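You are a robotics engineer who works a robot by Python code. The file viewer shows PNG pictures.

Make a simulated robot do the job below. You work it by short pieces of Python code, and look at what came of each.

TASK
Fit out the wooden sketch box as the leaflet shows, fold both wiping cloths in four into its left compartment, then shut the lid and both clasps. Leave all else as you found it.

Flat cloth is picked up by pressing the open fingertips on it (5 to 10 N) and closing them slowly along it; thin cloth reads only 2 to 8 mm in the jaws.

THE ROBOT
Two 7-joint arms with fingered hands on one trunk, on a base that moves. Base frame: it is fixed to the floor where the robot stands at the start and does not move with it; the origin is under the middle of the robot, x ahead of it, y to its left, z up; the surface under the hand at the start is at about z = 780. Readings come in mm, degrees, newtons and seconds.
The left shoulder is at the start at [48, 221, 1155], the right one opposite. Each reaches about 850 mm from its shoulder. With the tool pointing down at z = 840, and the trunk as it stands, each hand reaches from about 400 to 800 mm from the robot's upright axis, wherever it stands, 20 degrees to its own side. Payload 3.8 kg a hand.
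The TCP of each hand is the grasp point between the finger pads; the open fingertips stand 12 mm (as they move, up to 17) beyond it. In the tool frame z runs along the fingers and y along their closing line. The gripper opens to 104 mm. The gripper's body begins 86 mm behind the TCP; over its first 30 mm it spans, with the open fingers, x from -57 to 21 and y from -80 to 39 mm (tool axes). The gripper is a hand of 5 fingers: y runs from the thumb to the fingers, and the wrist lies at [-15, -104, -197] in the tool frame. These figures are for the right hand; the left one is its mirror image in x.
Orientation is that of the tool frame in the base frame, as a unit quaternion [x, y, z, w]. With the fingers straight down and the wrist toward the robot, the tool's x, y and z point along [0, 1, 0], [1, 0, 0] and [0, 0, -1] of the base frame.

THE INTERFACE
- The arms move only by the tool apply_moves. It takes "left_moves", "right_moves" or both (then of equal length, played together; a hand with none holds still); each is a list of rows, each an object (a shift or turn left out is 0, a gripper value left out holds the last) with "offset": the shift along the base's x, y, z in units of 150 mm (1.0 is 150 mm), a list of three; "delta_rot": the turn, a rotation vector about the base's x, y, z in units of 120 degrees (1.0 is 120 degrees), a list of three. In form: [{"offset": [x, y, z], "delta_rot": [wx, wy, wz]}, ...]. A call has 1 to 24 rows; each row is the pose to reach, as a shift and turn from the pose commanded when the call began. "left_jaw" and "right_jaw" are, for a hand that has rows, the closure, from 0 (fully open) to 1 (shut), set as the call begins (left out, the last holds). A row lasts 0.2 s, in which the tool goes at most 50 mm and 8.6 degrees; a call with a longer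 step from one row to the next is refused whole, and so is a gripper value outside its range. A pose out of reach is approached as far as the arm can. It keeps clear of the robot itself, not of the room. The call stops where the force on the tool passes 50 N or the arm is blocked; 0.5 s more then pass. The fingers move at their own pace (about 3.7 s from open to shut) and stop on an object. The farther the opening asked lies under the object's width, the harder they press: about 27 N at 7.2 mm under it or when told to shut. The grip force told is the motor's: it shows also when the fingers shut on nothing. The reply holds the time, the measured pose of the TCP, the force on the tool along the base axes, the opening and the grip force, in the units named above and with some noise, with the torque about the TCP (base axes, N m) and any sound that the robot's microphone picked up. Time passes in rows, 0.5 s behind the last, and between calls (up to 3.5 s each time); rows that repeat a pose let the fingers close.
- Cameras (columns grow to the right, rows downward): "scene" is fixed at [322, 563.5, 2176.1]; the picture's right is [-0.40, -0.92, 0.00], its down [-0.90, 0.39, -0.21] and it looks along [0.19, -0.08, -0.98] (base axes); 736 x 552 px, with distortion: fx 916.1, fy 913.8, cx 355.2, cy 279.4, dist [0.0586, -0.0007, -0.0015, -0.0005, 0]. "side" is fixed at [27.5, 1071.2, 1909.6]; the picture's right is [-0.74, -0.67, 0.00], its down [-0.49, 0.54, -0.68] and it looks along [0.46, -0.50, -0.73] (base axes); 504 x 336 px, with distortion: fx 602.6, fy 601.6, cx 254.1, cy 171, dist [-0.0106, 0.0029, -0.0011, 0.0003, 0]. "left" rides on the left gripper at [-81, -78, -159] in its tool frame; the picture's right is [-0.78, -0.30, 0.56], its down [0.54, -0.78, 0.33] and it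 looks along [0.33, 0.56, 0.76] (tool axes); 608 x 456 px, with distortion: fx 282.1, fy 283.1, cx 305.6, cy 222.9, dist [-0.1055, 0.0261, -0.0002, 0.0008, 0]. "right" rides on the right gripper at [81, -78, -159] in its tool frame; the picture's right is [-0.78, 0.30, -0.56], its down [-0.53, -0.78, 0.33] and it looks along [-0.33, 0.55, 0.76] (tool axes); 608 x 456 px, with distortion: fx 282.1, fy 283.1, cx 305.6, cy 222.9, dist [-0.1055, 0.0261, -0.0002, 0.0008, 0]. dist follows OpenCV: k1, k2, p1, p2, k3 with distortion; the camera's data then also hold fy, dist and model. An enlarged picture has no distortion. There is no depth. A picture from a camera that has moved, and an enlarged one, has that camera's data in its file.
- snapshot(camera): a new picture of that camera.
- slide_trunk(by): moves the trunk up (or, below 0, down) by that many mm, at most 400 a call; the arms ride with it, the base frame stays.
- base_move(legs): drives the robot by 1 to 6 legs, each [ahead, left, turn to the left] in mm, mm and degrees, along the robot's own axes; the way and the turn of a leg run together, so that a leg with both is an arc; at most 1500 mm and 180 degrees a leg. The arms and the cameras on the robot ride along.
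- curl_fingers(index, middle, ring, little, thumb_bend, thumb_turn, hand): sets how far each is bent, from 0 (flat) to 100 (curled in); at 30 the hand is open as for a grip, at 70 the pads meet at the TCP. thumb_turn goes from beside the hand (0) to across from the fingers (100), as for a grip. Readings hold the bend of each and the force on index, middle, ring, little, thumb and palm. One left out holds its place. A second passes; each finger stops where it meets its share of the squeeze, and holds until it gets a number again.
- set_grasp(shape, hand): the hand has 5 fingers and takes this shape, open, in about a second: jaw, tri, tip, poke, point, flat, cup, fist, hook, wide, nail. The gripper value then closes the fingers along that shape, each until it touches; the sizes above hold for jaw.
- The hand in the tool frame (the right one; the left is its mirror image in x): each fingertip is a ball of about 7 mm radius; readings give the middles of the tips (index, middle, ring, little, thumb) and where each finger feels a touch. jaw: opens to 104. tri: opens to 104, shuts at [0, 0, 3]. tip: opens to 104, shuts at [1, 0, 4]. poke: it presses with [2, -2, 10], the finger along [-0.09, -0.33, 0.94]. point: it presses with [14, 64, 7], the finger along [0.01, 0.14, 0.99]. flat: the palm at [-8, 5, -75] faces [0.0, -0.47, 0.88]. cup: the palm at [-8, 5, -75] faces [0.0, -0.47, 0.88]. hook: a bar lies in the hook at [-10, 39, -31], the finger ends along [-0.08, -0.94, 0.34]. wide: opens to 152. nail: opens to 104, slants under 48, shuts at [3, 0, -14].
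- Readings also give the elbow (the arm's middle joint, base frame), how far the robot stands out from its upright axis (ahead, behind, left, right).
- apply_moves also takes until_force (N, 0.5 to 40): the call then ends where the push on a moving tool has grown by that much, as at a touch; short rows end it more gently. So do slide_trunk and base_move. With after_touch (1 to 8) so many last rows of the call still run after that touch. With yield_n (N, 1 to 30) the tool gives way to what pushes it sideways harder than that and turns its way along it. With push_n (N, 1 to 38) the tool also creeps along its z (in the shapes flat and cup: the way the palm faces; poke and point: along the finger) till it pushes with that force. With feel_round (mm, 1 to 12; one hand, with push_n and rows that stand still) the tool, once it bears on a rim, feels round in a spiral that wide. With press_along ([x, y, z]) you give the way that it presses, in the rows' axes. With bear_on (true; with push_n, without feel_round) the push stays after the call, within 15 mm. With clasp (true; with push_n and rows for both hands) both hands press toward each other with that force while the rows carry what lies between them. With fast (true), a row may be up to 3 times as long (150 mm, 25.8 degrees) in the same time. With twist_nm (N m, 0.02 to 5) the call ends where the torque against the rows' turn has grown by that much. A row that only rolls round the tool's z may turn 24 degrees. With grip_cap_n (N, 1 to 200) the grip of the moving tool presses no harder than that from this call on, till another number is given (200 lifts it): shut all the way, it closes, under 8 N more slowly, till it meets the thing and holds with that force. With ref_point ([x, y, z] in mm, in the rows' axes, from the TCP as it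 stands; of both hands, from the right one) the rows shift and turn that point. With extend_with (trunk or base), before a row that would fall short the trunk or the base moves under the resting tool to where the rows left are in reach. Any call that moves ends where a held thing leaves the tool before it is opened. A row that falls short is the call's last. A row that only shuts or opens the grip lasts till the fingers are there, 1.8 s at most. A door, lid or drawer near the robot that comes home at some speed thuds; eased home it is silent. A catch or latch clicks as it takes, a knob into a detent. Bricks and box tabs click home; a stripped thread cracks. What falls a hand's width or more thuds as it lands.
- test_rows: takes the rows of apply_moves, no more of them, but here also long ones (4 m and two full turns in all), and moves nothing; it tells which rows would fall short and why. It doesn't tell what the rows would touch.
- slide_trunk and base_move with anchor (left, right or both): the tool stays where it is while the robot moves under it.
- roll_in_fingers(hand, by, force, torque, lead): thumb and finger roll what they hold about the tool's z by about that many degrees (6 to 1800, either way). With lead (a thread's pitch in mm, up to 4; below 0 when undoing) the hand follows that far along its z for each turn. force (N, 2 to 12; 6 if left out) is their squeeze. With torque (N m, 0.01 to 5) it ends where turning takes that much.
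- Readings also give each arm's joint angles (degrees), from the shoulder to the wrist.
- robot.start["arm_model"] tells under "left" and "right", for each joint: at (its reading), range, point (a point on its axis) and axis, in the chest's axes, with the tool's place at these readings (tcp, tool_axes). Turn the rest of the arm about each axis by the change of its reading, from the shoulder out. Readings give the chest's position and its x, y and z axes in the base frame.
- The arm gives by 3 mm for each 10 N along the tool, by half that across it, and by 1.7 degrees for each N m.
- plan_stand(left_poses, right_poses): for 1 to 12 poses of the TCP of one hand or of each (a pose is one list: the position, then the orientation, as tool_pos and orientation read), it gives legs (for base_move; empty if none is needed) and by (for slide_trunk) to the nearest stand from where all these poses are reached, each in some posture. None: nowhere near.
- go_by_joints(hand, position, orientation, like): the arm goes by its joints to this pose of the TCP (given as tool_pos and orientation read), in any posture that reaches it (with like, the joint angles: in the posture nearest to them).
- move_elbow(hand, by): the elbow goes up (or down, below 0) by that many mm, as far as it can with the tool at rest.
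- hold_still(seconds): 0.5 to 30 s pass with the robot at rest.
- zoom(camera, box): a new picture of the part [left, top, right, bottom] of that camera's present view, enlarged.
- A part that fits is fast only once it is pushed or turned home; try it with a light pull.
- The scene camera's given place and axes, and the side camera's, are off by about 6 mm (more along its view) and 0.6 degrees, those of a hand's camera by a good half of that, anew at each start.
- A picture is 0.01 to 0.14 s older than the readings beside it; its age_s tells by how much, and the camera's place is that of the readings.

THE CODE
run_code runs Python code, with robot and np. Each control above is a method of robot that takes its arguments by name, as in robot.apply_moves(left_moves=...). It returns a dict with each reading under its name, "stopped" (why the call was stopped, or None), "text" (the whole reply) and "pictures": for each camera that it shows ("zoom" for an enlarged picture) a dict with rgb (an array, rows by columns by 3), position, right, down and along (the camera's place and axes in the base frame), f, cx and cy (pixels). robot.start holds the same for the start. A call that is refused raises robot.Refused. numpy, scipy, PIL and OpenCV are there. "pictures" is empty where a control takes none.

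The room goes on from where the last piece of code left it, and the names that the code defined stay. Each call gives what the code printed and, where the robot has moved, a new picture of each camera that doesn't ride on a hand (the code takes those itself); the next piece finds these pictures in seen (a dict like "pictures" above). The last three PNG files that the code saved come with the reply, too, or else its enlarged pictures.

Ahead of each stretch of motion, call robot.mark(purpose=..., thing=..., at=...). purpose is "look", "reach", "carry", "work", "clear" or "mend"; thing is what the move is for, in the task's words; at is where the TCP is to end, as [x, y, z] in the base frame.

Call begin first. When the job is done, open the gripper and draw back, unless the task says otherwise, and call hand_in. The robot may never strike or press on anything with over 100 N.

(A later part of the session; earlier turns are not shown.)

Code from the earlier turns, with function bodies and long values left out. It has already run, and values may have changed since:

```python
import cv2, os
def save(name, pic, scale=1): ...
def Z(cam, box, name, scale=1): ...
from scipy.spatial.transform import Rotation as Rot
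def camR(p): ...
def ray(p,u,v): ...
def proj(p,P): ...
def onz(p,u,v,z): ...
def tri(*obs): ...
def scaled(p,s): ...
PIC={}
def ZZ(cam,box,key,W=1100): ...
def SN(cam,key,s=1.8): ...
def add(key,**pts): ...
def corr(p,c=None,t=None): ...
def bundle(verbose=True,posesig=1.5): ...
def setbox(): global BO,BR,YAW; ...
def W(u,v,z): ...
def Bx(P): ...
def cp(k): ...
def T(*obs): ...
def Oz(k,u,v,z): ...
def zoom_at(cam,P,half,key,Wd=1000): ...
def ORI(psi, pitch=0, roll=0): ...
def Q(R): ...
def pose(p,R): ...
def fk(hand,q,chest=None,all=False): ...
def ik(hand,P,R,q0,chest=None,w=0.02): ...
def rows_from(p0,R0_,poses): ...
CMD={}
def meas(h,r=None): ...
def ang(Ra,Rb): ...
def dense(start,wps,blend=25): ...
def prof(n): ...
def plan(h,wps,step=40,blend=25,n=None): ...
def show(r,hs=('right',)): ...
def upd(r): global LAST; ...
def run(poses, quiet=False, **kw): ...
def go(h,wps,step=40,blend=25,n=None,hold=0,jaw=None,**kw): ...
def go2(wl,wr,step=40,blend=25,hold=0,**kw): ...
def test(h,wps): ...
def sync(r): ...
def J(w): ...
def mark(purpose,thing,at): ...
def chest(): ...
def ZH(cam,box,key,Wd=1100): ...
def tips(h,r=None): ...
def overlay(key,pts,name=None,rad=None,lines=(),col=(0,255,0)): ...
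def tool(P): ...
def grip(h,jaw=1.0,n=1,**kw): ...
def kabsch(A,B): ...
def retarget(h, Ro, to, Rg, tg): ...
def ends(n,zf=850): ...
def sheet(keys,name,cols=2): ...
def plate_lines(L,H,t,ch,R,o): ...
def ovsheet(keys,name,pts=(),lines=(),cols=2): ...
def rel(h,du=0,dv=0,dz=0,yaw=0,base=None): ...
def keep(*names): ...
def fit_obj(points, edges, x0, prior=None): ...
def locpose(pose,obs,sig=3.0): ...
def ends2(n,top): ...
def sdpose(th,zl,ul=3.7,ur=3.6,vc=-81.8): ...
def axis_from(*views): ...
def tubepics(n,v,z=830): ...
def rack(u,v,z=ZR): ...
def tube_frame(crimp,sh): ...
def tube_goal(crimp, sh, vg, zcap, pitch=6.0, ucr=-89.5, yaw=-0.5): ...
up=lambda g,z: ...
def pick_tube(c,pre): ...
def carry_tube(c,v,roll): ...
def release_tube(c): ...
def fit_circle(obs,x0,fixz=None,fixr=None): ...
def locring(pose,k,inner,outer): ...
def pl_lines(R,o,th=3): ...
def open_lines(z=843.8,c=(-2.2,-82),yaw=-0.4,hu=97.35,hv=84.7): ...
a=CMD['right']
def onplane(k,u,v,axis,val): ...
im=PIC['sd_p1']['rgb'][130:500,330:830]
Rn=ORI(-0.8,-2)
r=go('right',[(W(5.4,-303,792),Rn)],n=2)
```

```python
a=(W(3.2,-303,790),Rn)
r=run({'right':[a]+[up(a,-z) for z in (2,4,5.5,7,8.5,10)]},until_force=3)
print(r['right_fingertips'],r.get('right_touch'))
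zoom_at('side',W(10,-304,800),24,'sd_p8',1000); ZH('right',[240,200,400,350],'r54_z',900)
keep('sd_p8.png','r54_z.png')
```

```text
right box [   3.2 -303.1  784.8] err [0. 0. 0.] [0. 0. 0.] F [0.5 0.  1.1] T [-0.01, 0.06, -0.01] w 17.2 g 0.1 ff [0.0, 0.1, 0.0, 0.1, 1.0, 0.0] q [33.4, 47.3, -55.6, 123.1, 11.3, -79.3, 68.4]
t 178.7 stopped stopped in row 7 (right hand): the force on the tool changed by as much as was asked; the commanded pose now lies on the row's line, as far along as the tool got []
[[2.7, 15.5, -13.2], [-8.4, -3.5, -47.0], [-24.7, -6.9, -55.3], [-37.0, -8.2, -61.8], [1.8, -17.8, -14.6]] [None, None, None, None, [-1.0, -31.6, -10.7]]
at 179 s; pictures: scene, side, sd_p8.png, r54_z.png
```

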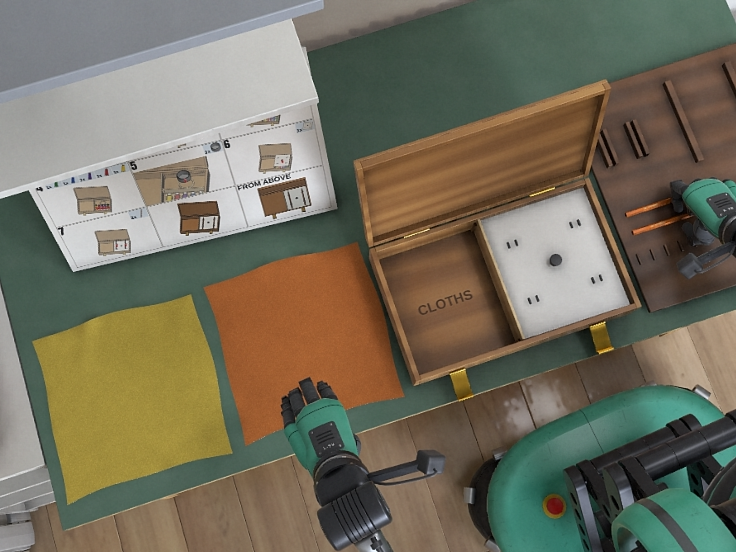

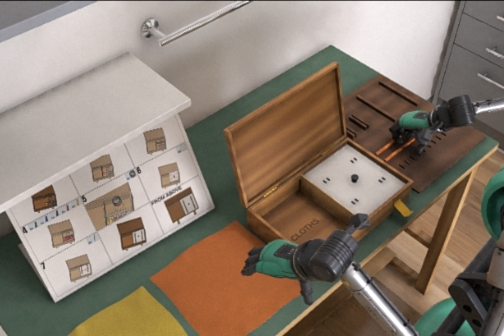

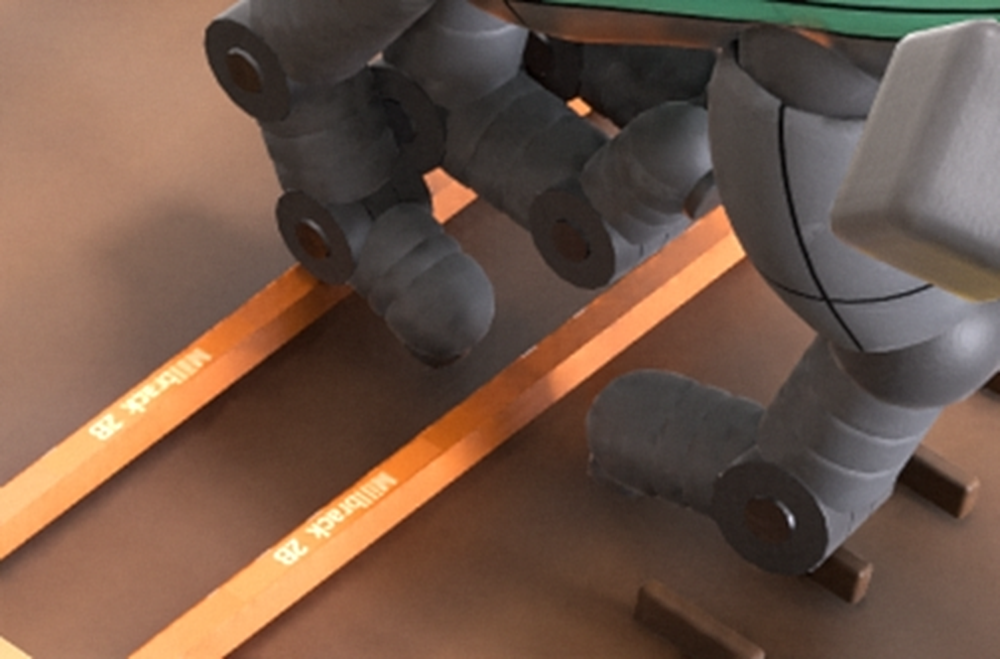

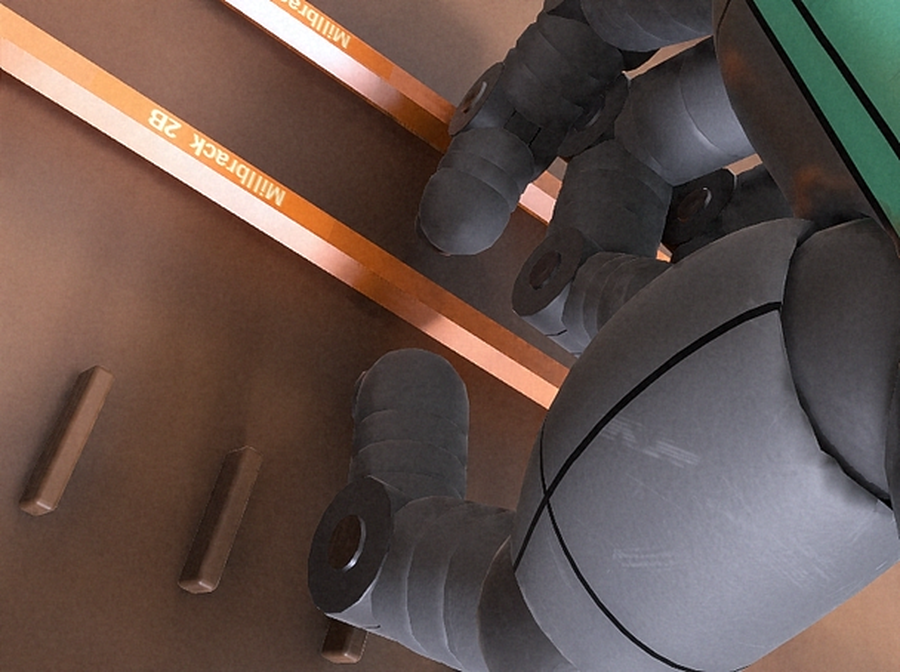

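```python
a=(W(5.2,-302.5,784.5),Rn)
r=run({'right':[a,a]},push_n=3); print(r['right_fingertips'],r.get('right_touch'))
r=grip('right',1.0,n=3,grip_cap_n=5,push_n=3); print(r.get('right_touch'))
zoom_at('side',W(10,-304,800),24,'sd_p9',1000); ZH('right',[240,200,400,350],'r55_z',900)
keep('sd_p9.png','r55_z.png')
```

```text
right box [   5.2 -302.8  784.4] err [0. 0. 0.] [0. 0. 0.] F [-0.8 -0.2  2.4] T [0.0, -0.04, -0.02] w 17.2 g 0.0 ff [2.6, 0.0, 0.1, 0.0, 0.7, 0.0] q [33.5, 47.1, -55.6, 122.7, 11.3, -79.1, 68.2]
t 179.2 stopped None []
[[2.6, 15.5, -14.4], [-8.4, -3.5, -47.0], [-24.7, -6.9, -55.3], [-37.0, -8.2, -61.8], [3.1, -16.9, -14.8]] [[-0.2, 32.6, -17.4], None, None, None, [-1.4, -38.9, -12.4]]
right box [   5.5 -302.7  784.4] err [0. 0. 0.] [0. 0. 0.] F [ 0.3 -0.8  3.3] T [0.0, 0.03, -0.01] w 3.5 g 5.1 ff [5.3, 0.1, 0.1, 0.0, 4.6, 0.0] q [33.5, 47.1, -55.6, 122.6, 11.3, -79.1, 68.2]
t 181.2 stopped None []
[[3.9, 6.7, -13.6], [-8.6, -3.8, -55.3], [-24.0, -6.4, -61.4], [-35.5, -8.7, -66.7], [3.0, -11.6, -15.4]]
[[0.6, 1.6, -7.5], None, None, None, [-1.7, -5.4, -8.3]]
at 181 s; pictures: scene, side, sd_p9.png, r55_z.png
```

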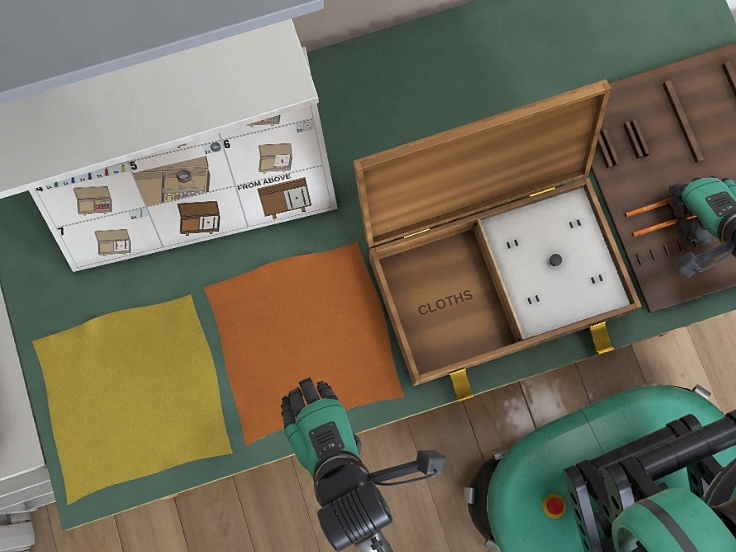

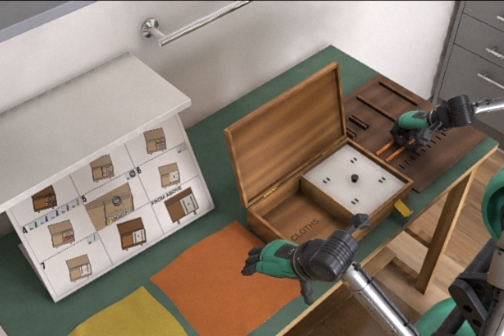

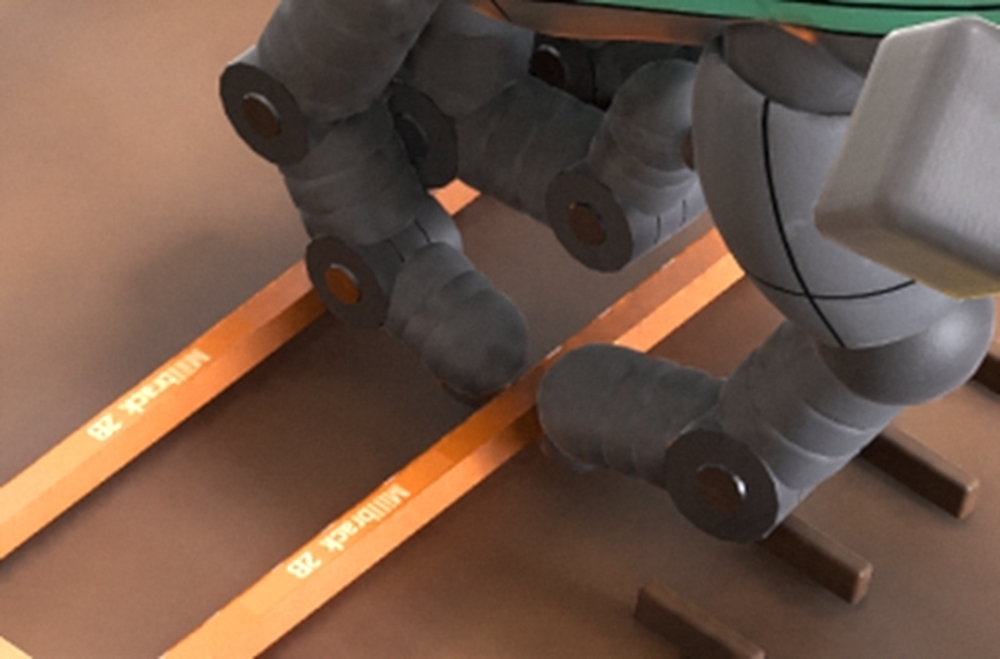

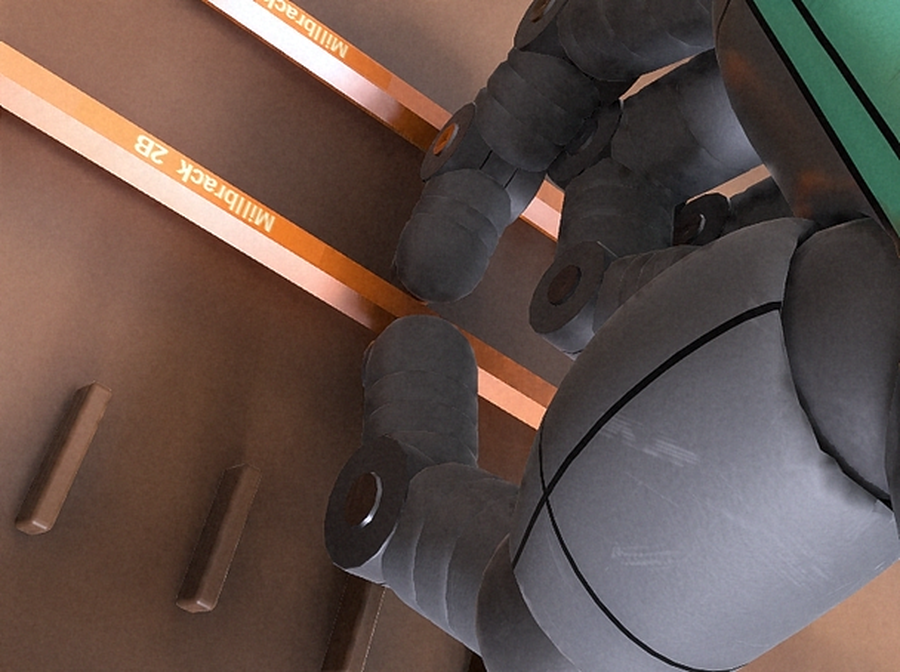

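```python
mark('carry','pencil',W(-14,-132,830))
a=(CMD['right'][0],Rn)
r=run({'right':[up(a,z) for z in (4,12,20,28)]}); print(r['right_fingertips'],r.get('right_touch'))
zoom_at('side',W(10,-304,820),45,'sd_p10',1000); zoom_at('scene',W(10,-304,820),75,'sc_p10',1100); ZH('right',[120,150,420,400],'r56_z',900)
keep('sd_p10.png','sc_p10.png','r56_z.png')
```

```text
right box [   5.  -302.8  805. ] err [0. 0. 0.] [0. 0. 0.] F [ 0.   0.  -0.2] T [-0.01, -0.01, -0.01] w 0.0 g 4.8 ff [0.0, 0.0, 0.1, 0.1, 0.0, 0.0] q [34.6, 48.0, -53.8, 125.1, 14.4, -80.8, 67.1]
t 182.2 stopped stopped in row 4 (right hand): the held thing left the tool; the commanded pose is now the measured one []
[[5.3, 3.4, -13.8], [-8.7, -3.2, -57.1], [-25.1, -4.2, -63.8], [-37.0, -5.8, -68.3], [3.3, -9.1, -16.3]] None
at 182 s; pictures: scene, side, sd_p10.png, sc_p10.png, r56_z.png
```

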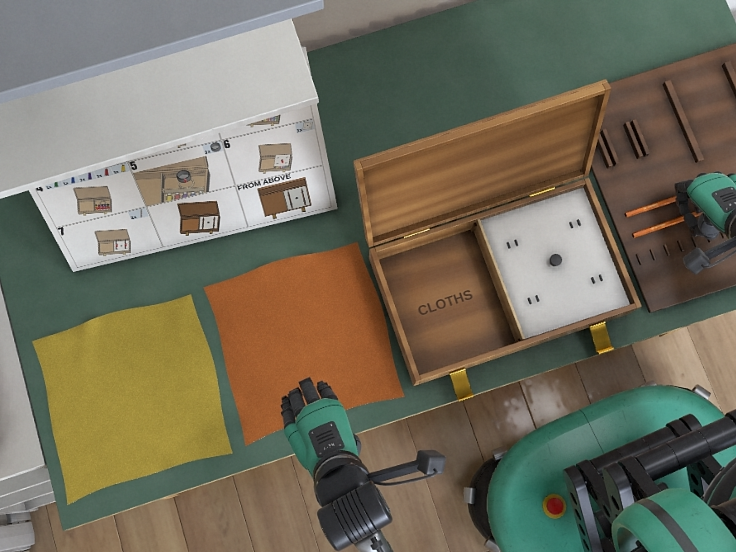

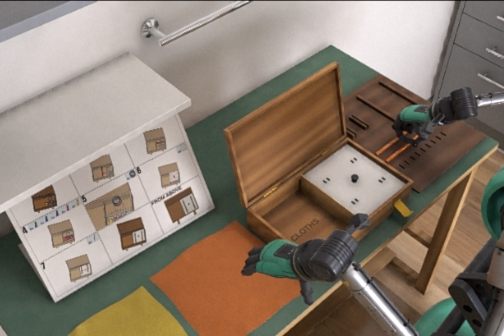

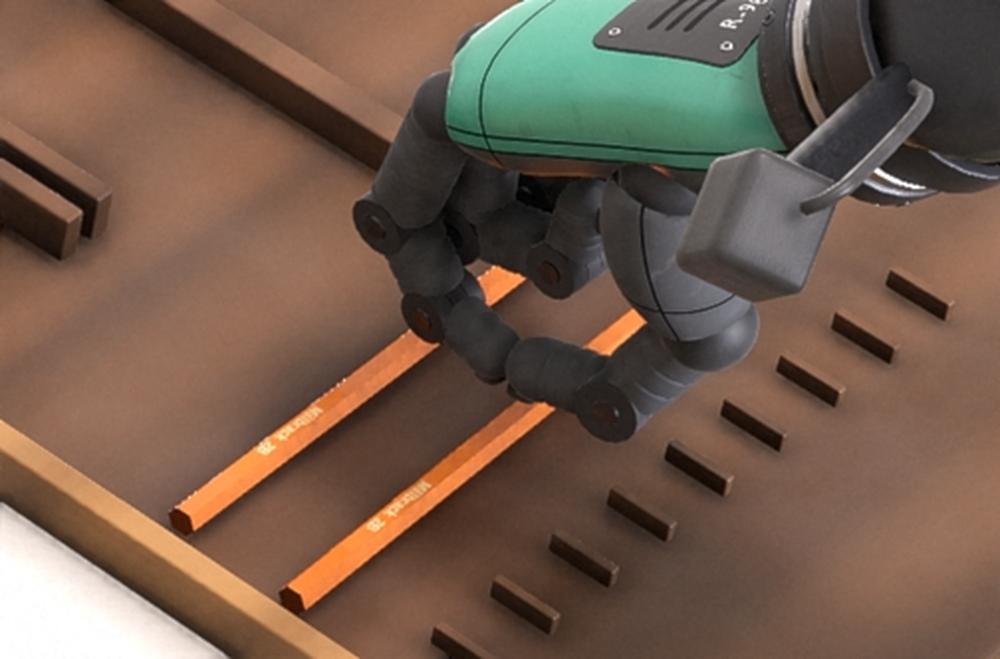

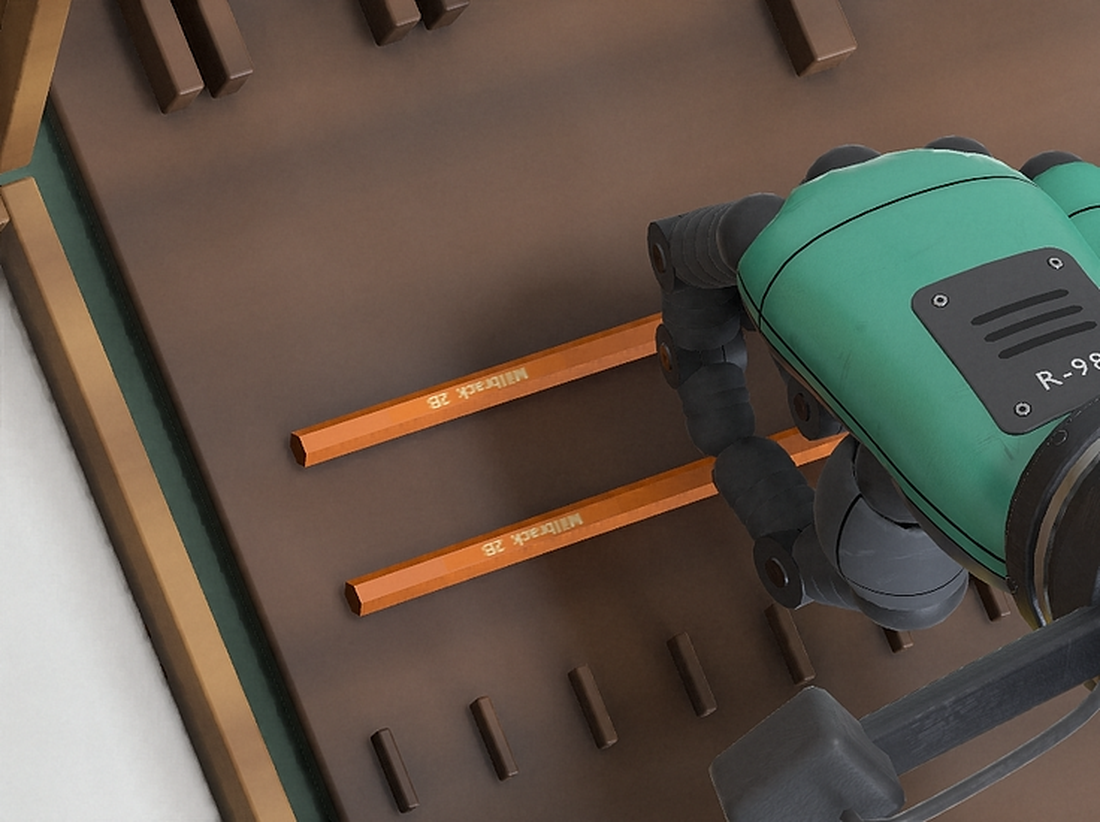

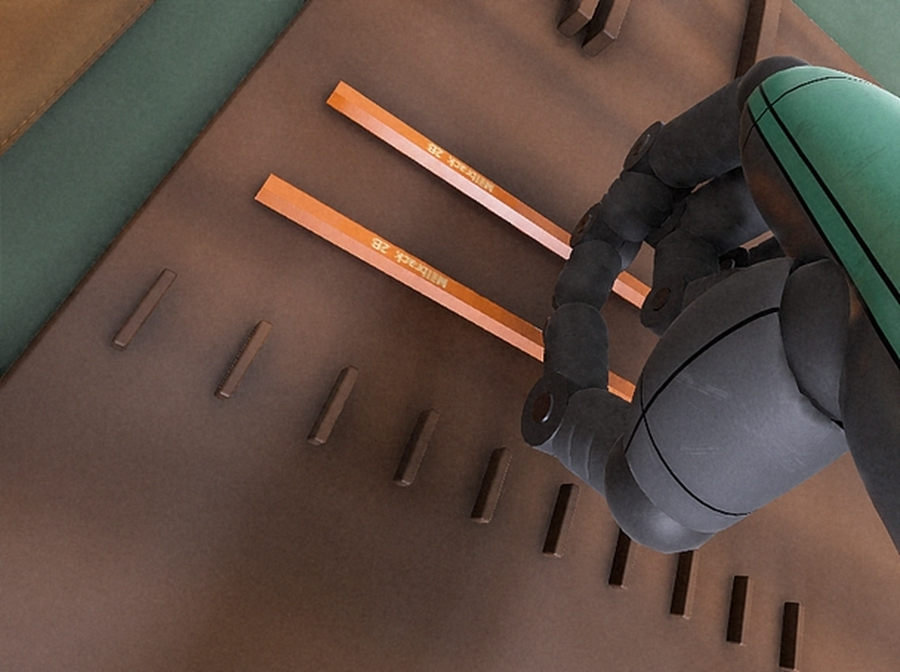

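```python
print('butts',Oz('sc_p10',298,449,794),Oz('sc_p10',353,598,794),'mid1',Oz('sc_p10',658,333,794),'mid2',Oz('sc_p10',714,476,794))
mark('mend','pencil',W(59,-309,784))
Rn=ORI(-0.8,0)
r=go('right',[(W(38.5,-309,800),Rn)],n=5,jaw=J(17.5)); print(r['right_fingertips'])
r=go('right',[(W(39,-309,788.8),Rn),(W(50,-309,788.6),Rn),(W(62,-309,787.2),Rn)],step=5,blend=2,until_force=2); print(r['right_fingertips'],r.get('right_touch'))
zoom_at('side',W(40,-304,805),45,'sd_p11',1000); zoom_at('scene',W(40,-304,800),75,'sc_p11',1100); ZH('right',[120,100,420,380],'r57_z',900)
keep('sd_p11.png','sc_p11.png','r57_z.png')
```

```text
butts [  38.1 -223.4  794. ] [   3.7 -221.8  794. ] mid1 [  37.  -306.3  794. ] mid2 [   3.7 -305.1  794. ]
right box [  38.6 -308.6  799.7] err [ 0.1  0.4 -0.3] [ 0.3 -0.   0.1] F [0.1 0.1 0. ] T [0.0, 0.01, -0.01] w 17.9 g 0.2 ff [0.0, 0.0, 0.0, 0.0, 0.1, 0.0] q [37.7, 45.3, -52.3, 117.5, 18.9, -78.8, 62.5]
t 183.5 stopped None []
[[4.0, 15.9, -14.2], [-8.5, -4.1, -47.4], [-24.8, -6.8, -55.1], [-35.7, -7.7, -62.1], [3.3, -17.4, -15.3]]
right box [  61.8 -309.   787.1] err [-0.2  0.  -0.1] [ 0.3 -0.2  0.1] F [0.  0.1 0.1] T [-0.02, 0.01, 0.0] w 17.9 g 0.1 ff [0.1, 0.0, 0.0, 0.0, 0.1, 0.0] q [38.9, 42.9, -52.4, 111.5, 18.9, -75.9, 60.4]
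t 185.6 stopped None []
[[4.0, 15.9, -14.2], [-8.5, -4.1, -47.4], [-24.8, -6.8, -55.1], [-35.7, -7.7, -62.1], [3.3, -17.4, -15.3]] None
at 186 s; pictures: scene, side, sd_p11.png, sc_p11.png, r57_z.png
```

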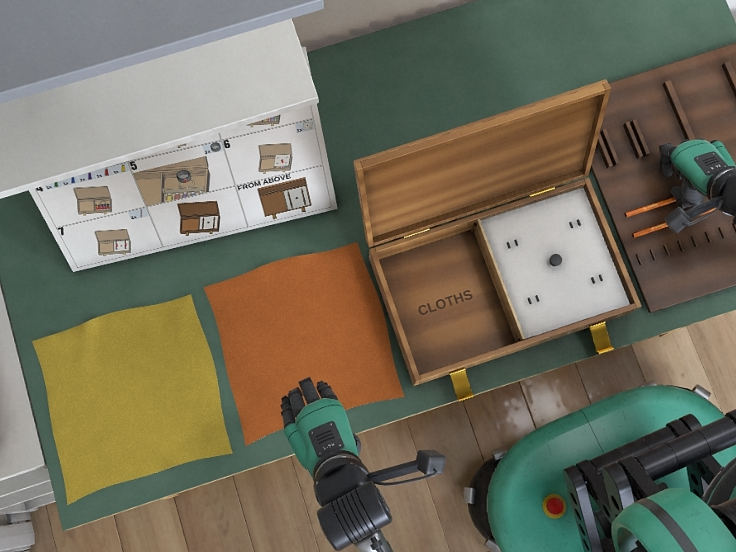

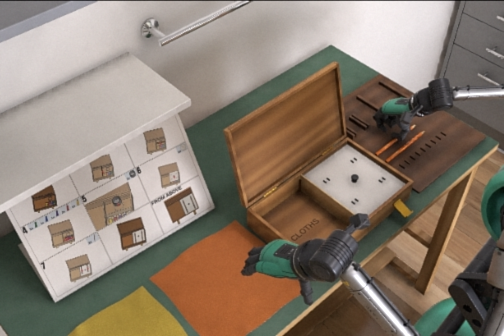

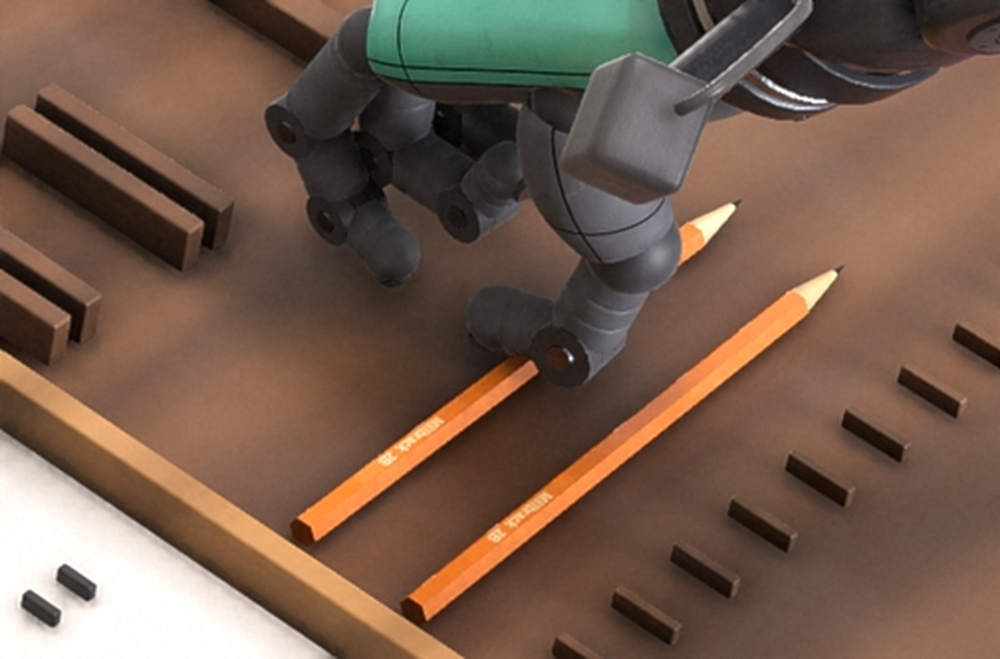

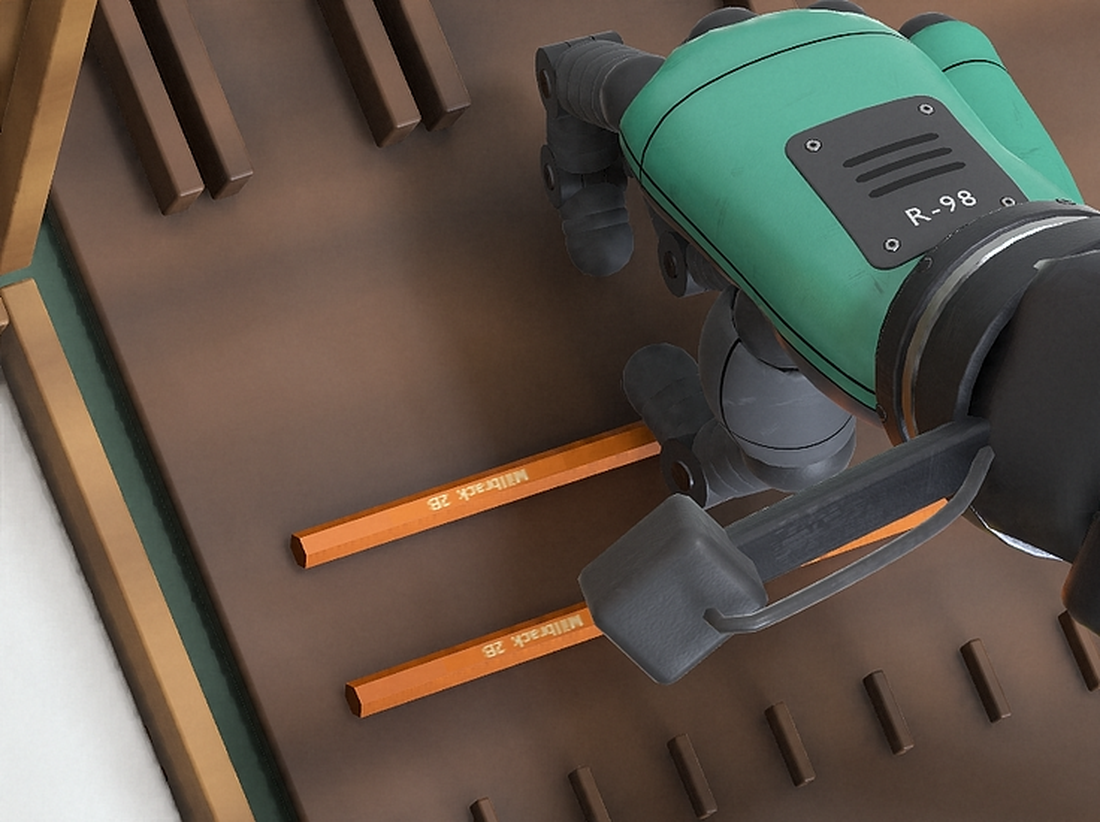

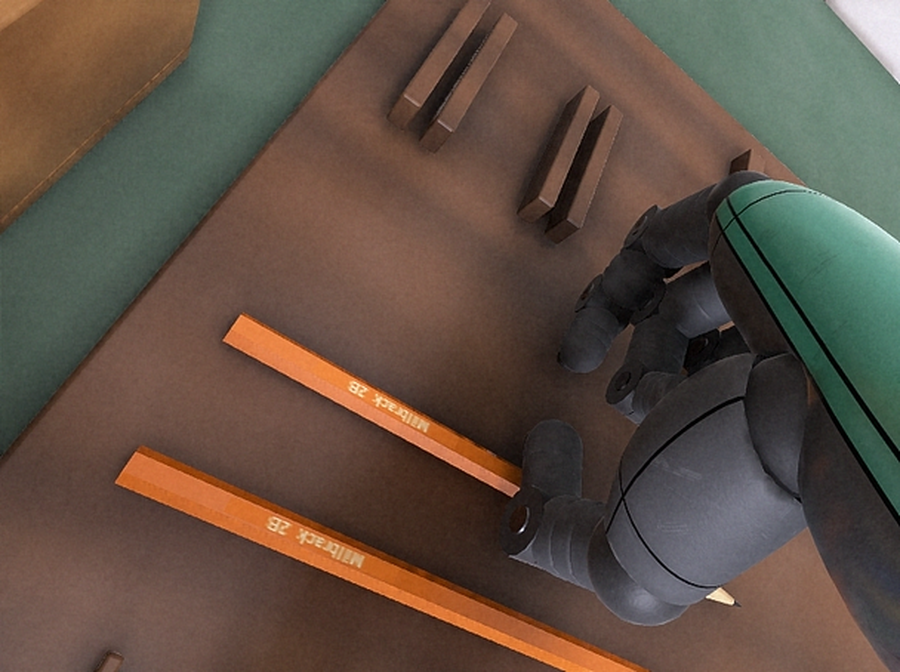

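```python
P=lambda u,z,v=-310:(W(u,v,z),Rn)
r=run({'right':[P(56,790),P(45,790),P(40,789),P(40,785.6)]})
r=run({'right':[P(44,785.4),P(48,785.2),P(52,784.6),P(56,783.6),P(60,783),P(63,783),P(66,783)]},until_force=2.5); print(r['right_fingertips'],r.get('right_touch'))
zoom_at('side',W(40,-304,805),45,'sd_p12',1000); zoom_at('scene',W(40,-304,800),75,'sc_p12',1100); ZH('right',[120,100,420,380],'r58_z',900)
keep('sd_p12.png','sc_p12.png','r58_z.png')
```

```text
right box [  39.5 -309.9  785.3] err [-0.5  0.1 -0.3] [ 0.3 -0.2  0.1] F [ 0.1 -0.1 -0.1] T [0.02, 0.01, 0.0] w 17.9 g 0.2 ff [0.1, 0.0, 0.0, 0.1, 0.1, 0.0] q [36.3, 44.9, -52.5, 115.9, 17.3, -76.9, 62.5]
t 186.6 stopped None []
right box [  65.7 -310.1  782.7] err [-0.3 -0.  -0.3] [ 0.3 -0.2  0.1] F [-0.1 -0.1 -0.2] T [0.0, -0.03, -0.01] w 17.9 g 0.0 ff [0.0, 0.0, 0.0, 0.0, 0.0, 0.0] q [39.6, 42.9, -53.2, 110.3, 19.0, -74.8, 60.6]
t 188.5 stopped None []
[[4.0, 15.9, -14.2], [-8.5, -4.1, -47.4], [-24.8, -6.8, -55.1], [-35.7, -7.7, -62.1], [3.3, -17.4, -15.3]] None
at 189 s; pictures: scene, side, sd_p12.png, sc_p12.png, r58_z.png
```

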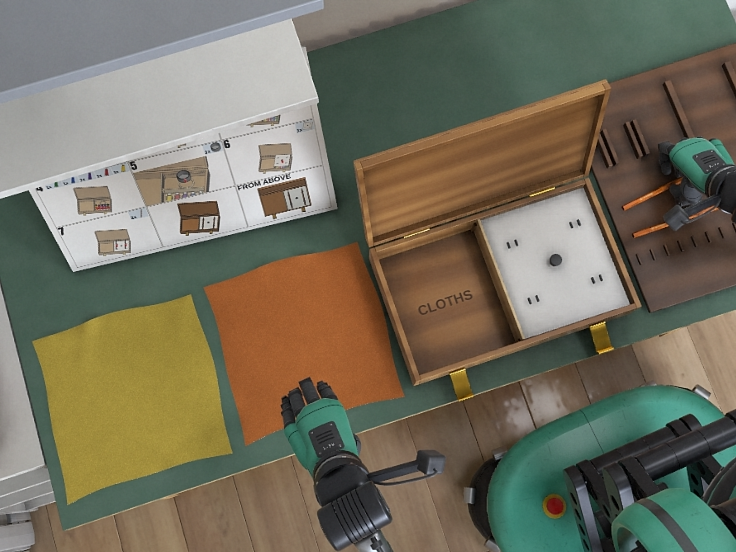

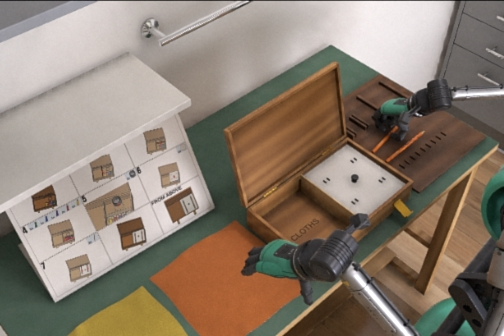

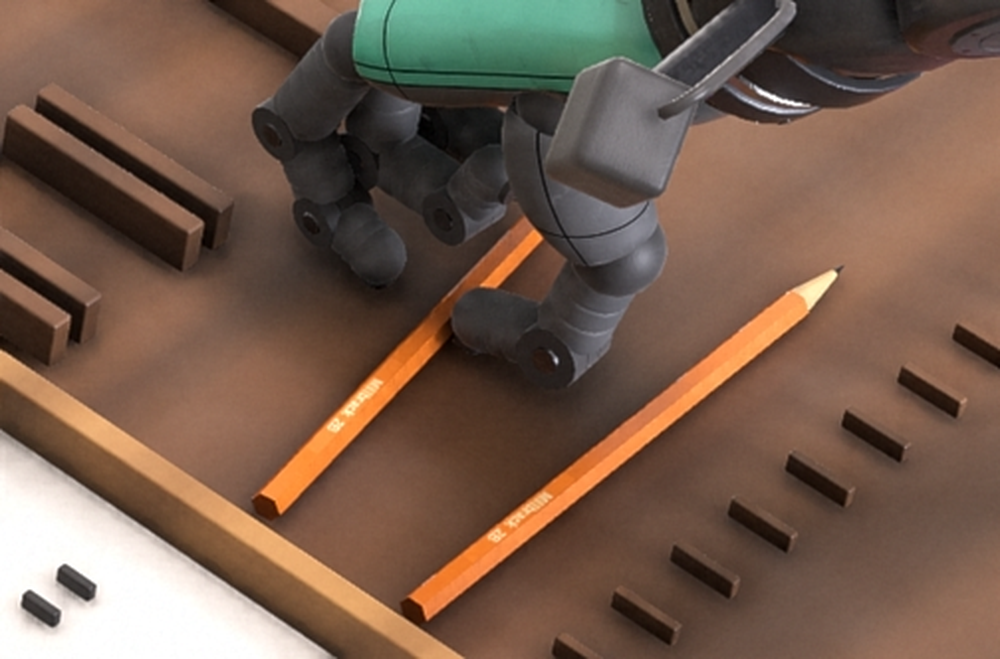

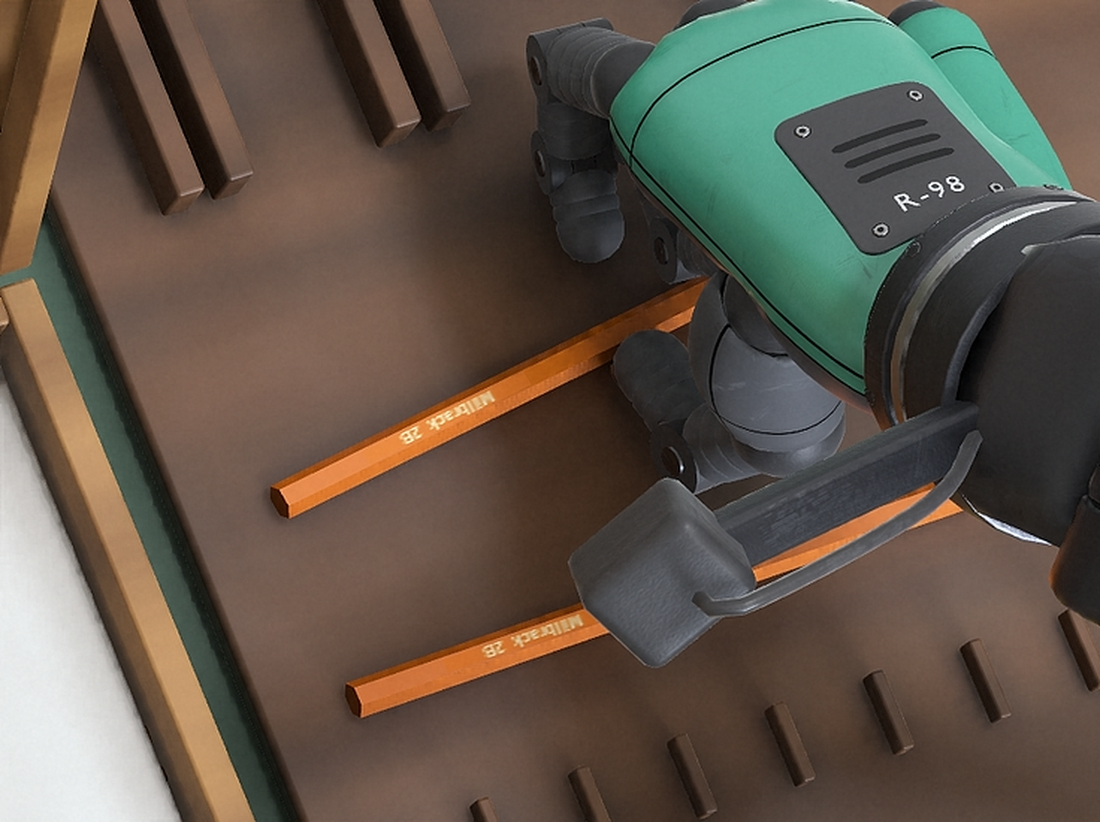

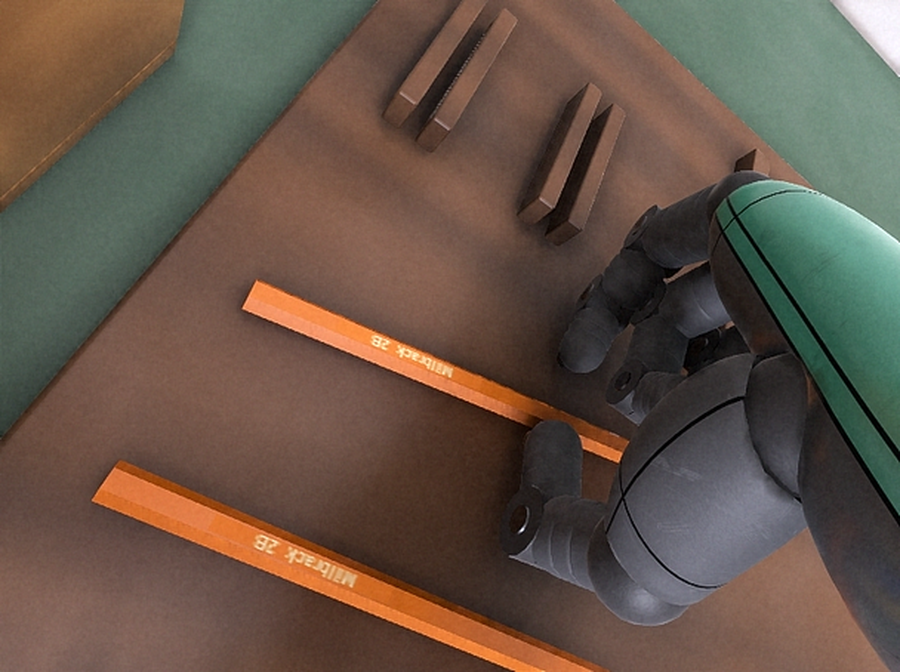

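```python
b1=Oz('sc_p12',279,502,793.5); m1=Oz('sc_p12',598,345,793.5); d=(m1-b1)/np.linalg.norm(m1-b1); yaw=np.degrees(np.arctan2(d[0],-d[1])); print(b1,m1,yaw)
print('hand',Oz('r58_z',249,296,791.3),Oz('r58_z',605,444,791.3))
c=b1+d*82; print('pinch',c)
Rn=ORI(yaw,0); Rb=BR.T@Rn
tcp=np.array([c[0]-1.5,c[1]-1.5,0])-Rb@np.array([3.5,-1.5,0]); print(tcp)
a=(W(tcp[0],tcp[1],783),Rn)
r=run({'right':[(W((tcp[0]+66)/2,(tcp[1]-310)/2,783),ORI(yaw/2)),a]+[up(a,-z) for z in (1.5,3,4,5,6)]},until_force=3)
print(r['right_fingertips'],r.get('right_touch'))
zoom_at('side',W(58,-304,797),24,'sd_p13',1000); ZH('right',[240,200,400,350],'r59_z',900)
keep('sd_p13.png','r59_z.png')
```

```text
[  49.5 -223.8  793.5] [  59.9 -302.1  793.5] 7.538767664235909
hand [  49.2 -225.2  791.3] [  63.3 -331.6  791.3]
pinch [  60.3 -305.1  793.5]
[  60.8 -309.8    0. ]
right box [  61.4 -309.7  781.1] err [0. 0. 0.] [0. 0. 0.] F [-0.2 -0.4  1.6] T [0.03, -0.04, 0.01] w 17.9 g 0.0 ff [1.7, 0.0, 0.0, 0.0, 0.1, 0.1] q [39.5, 45.5, -53.5, 111.0, 23.0, -69.3, 53.3]
t 190.3 stopped stopped in row 6 (right hand): the force on the tool changed by as much as was asked; the commanded pose now lies on the row's line, as far along as the tool got []
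[[4.0, 15.9, -14.2], [-8.5, -4.1, -47.4], [-24.8, -6.8, -55.1], [-35.7, -7.7, -62.1], [3.3, -17.4, -15.3]] [[6.3, 13.2, -6.8], None, None, None, None]
at 190 s; pictures: scene, side, sd_p13.png, r59_z.png
```

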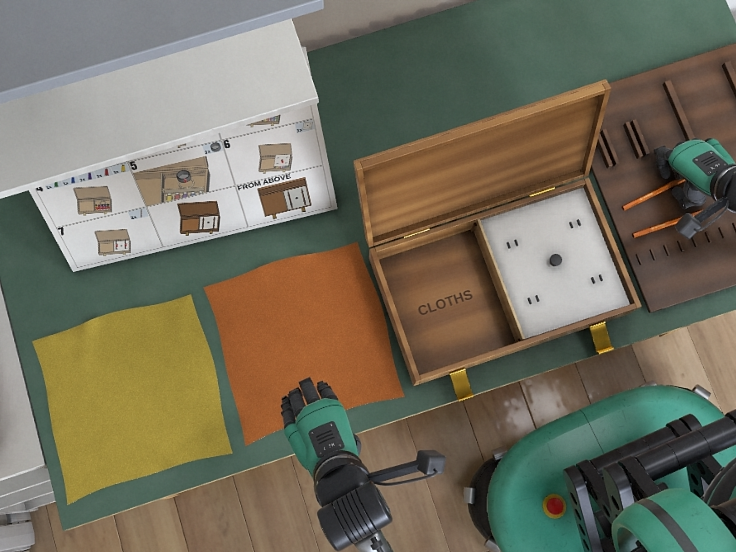

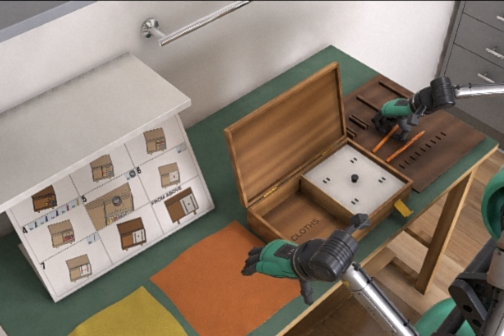

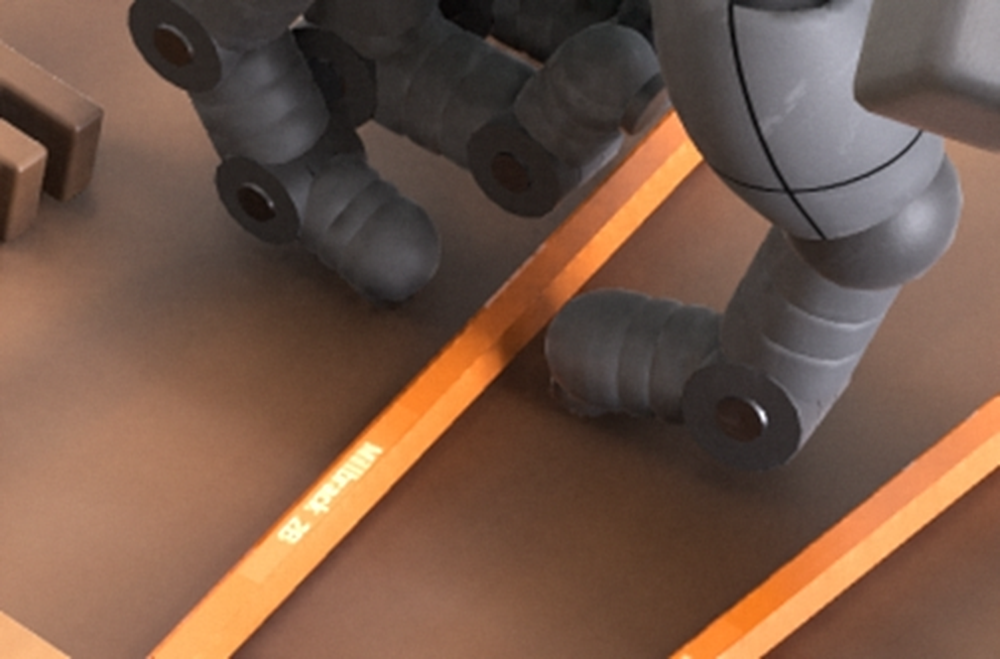

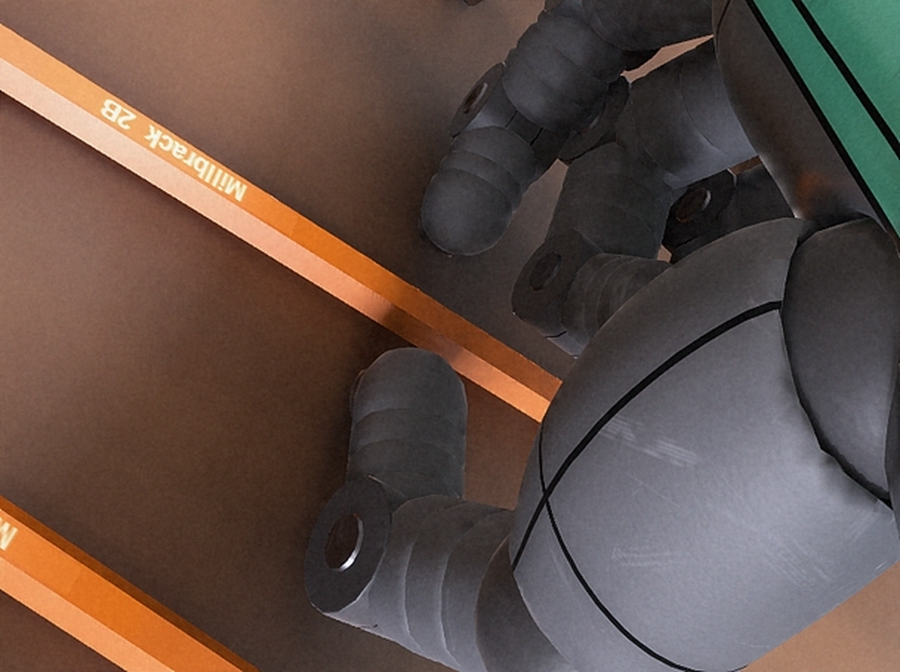

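```python
Rn2=Rn@Rot.from_euler('x',-1.5,degrees=True).as_matrix()
print('thumb lower?',(Rn2@np.array([0,-17,0]))[2])
if (Rn2@np.array([0,-17,0]))[2]>0: Rn2=Rn@Rot.from_euler('x',1.5,degrees=True).as_matrix()
a=(CMD['right'][0]+np.array([0,0,-0.5]),Rn2)
r=run({'right':[a]*3},push_n=3.5); print(r['right_fingertips'],r.get('right_touch'))
r=grip('right',1.0,n=3,grip_cap_n=5,push_n=3); print(r.get('right_touch'))
zoom_at('side',W(58,-304,797),24,'sd_p14',1000); ZH('right',[240,200,400,350],'r60_z',900)
keep('sd_p14.png','r60_z.png')
```

```text
thumb lower? -0.44500812123384353
right box [  61.  -309.7  781. ] err [0. 0. 0.] [0. 0. 0.] F [-0.6 -0.3  5.1] T [0.01, 0.01, 0.0] w 17.9 g 0.1 ff [2.9, 0.0, 0.0, 0.0, 2.1, 0.0] q [38.5, 46.1, -53.5, 111.9, 21.0, -68.1, 54.5]
t 191.1 stopped None []
[[4.0, 15.9, -14.2], [-8.5, -4.1, -47.4], [-24.8, -6.8, -55.1], [-35.7, -7.7, -62.1], [3.3, -17.4, -15.3]] [[5.9, 11.6, -7.0], None, None, None, [2.2, -16.9, -8.0]]
right box [  61.2 -309.5  780.7] err [0. 0. 0.] [0. 0. 0.] F [ 0.8 -0.1  2.5] T [0.02, -0.01, 0.0] w 3.9 g 4.9 ff [5.4, 0.0, 0.0, 0.0, 3.3, 0.0] q [38.5, 46.1, -53.5, 111.9, 21.0, -68.1, 54.4]
t 193.0 stopped None []
[[3.5, 7.1, -13.4], [-8.4, -3.7, -54.7], [-25.2, -6.8, -62.1], [-36.5, -7.0, -68.1], [2.6, -10.8, -16.3]]
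[[4.2, 4.2, -10.8], None, None, None, [3.1, -4.9, -11.9]]
at 193 s; pictures: scene, side, sd_p14.png, r60_z.png
```

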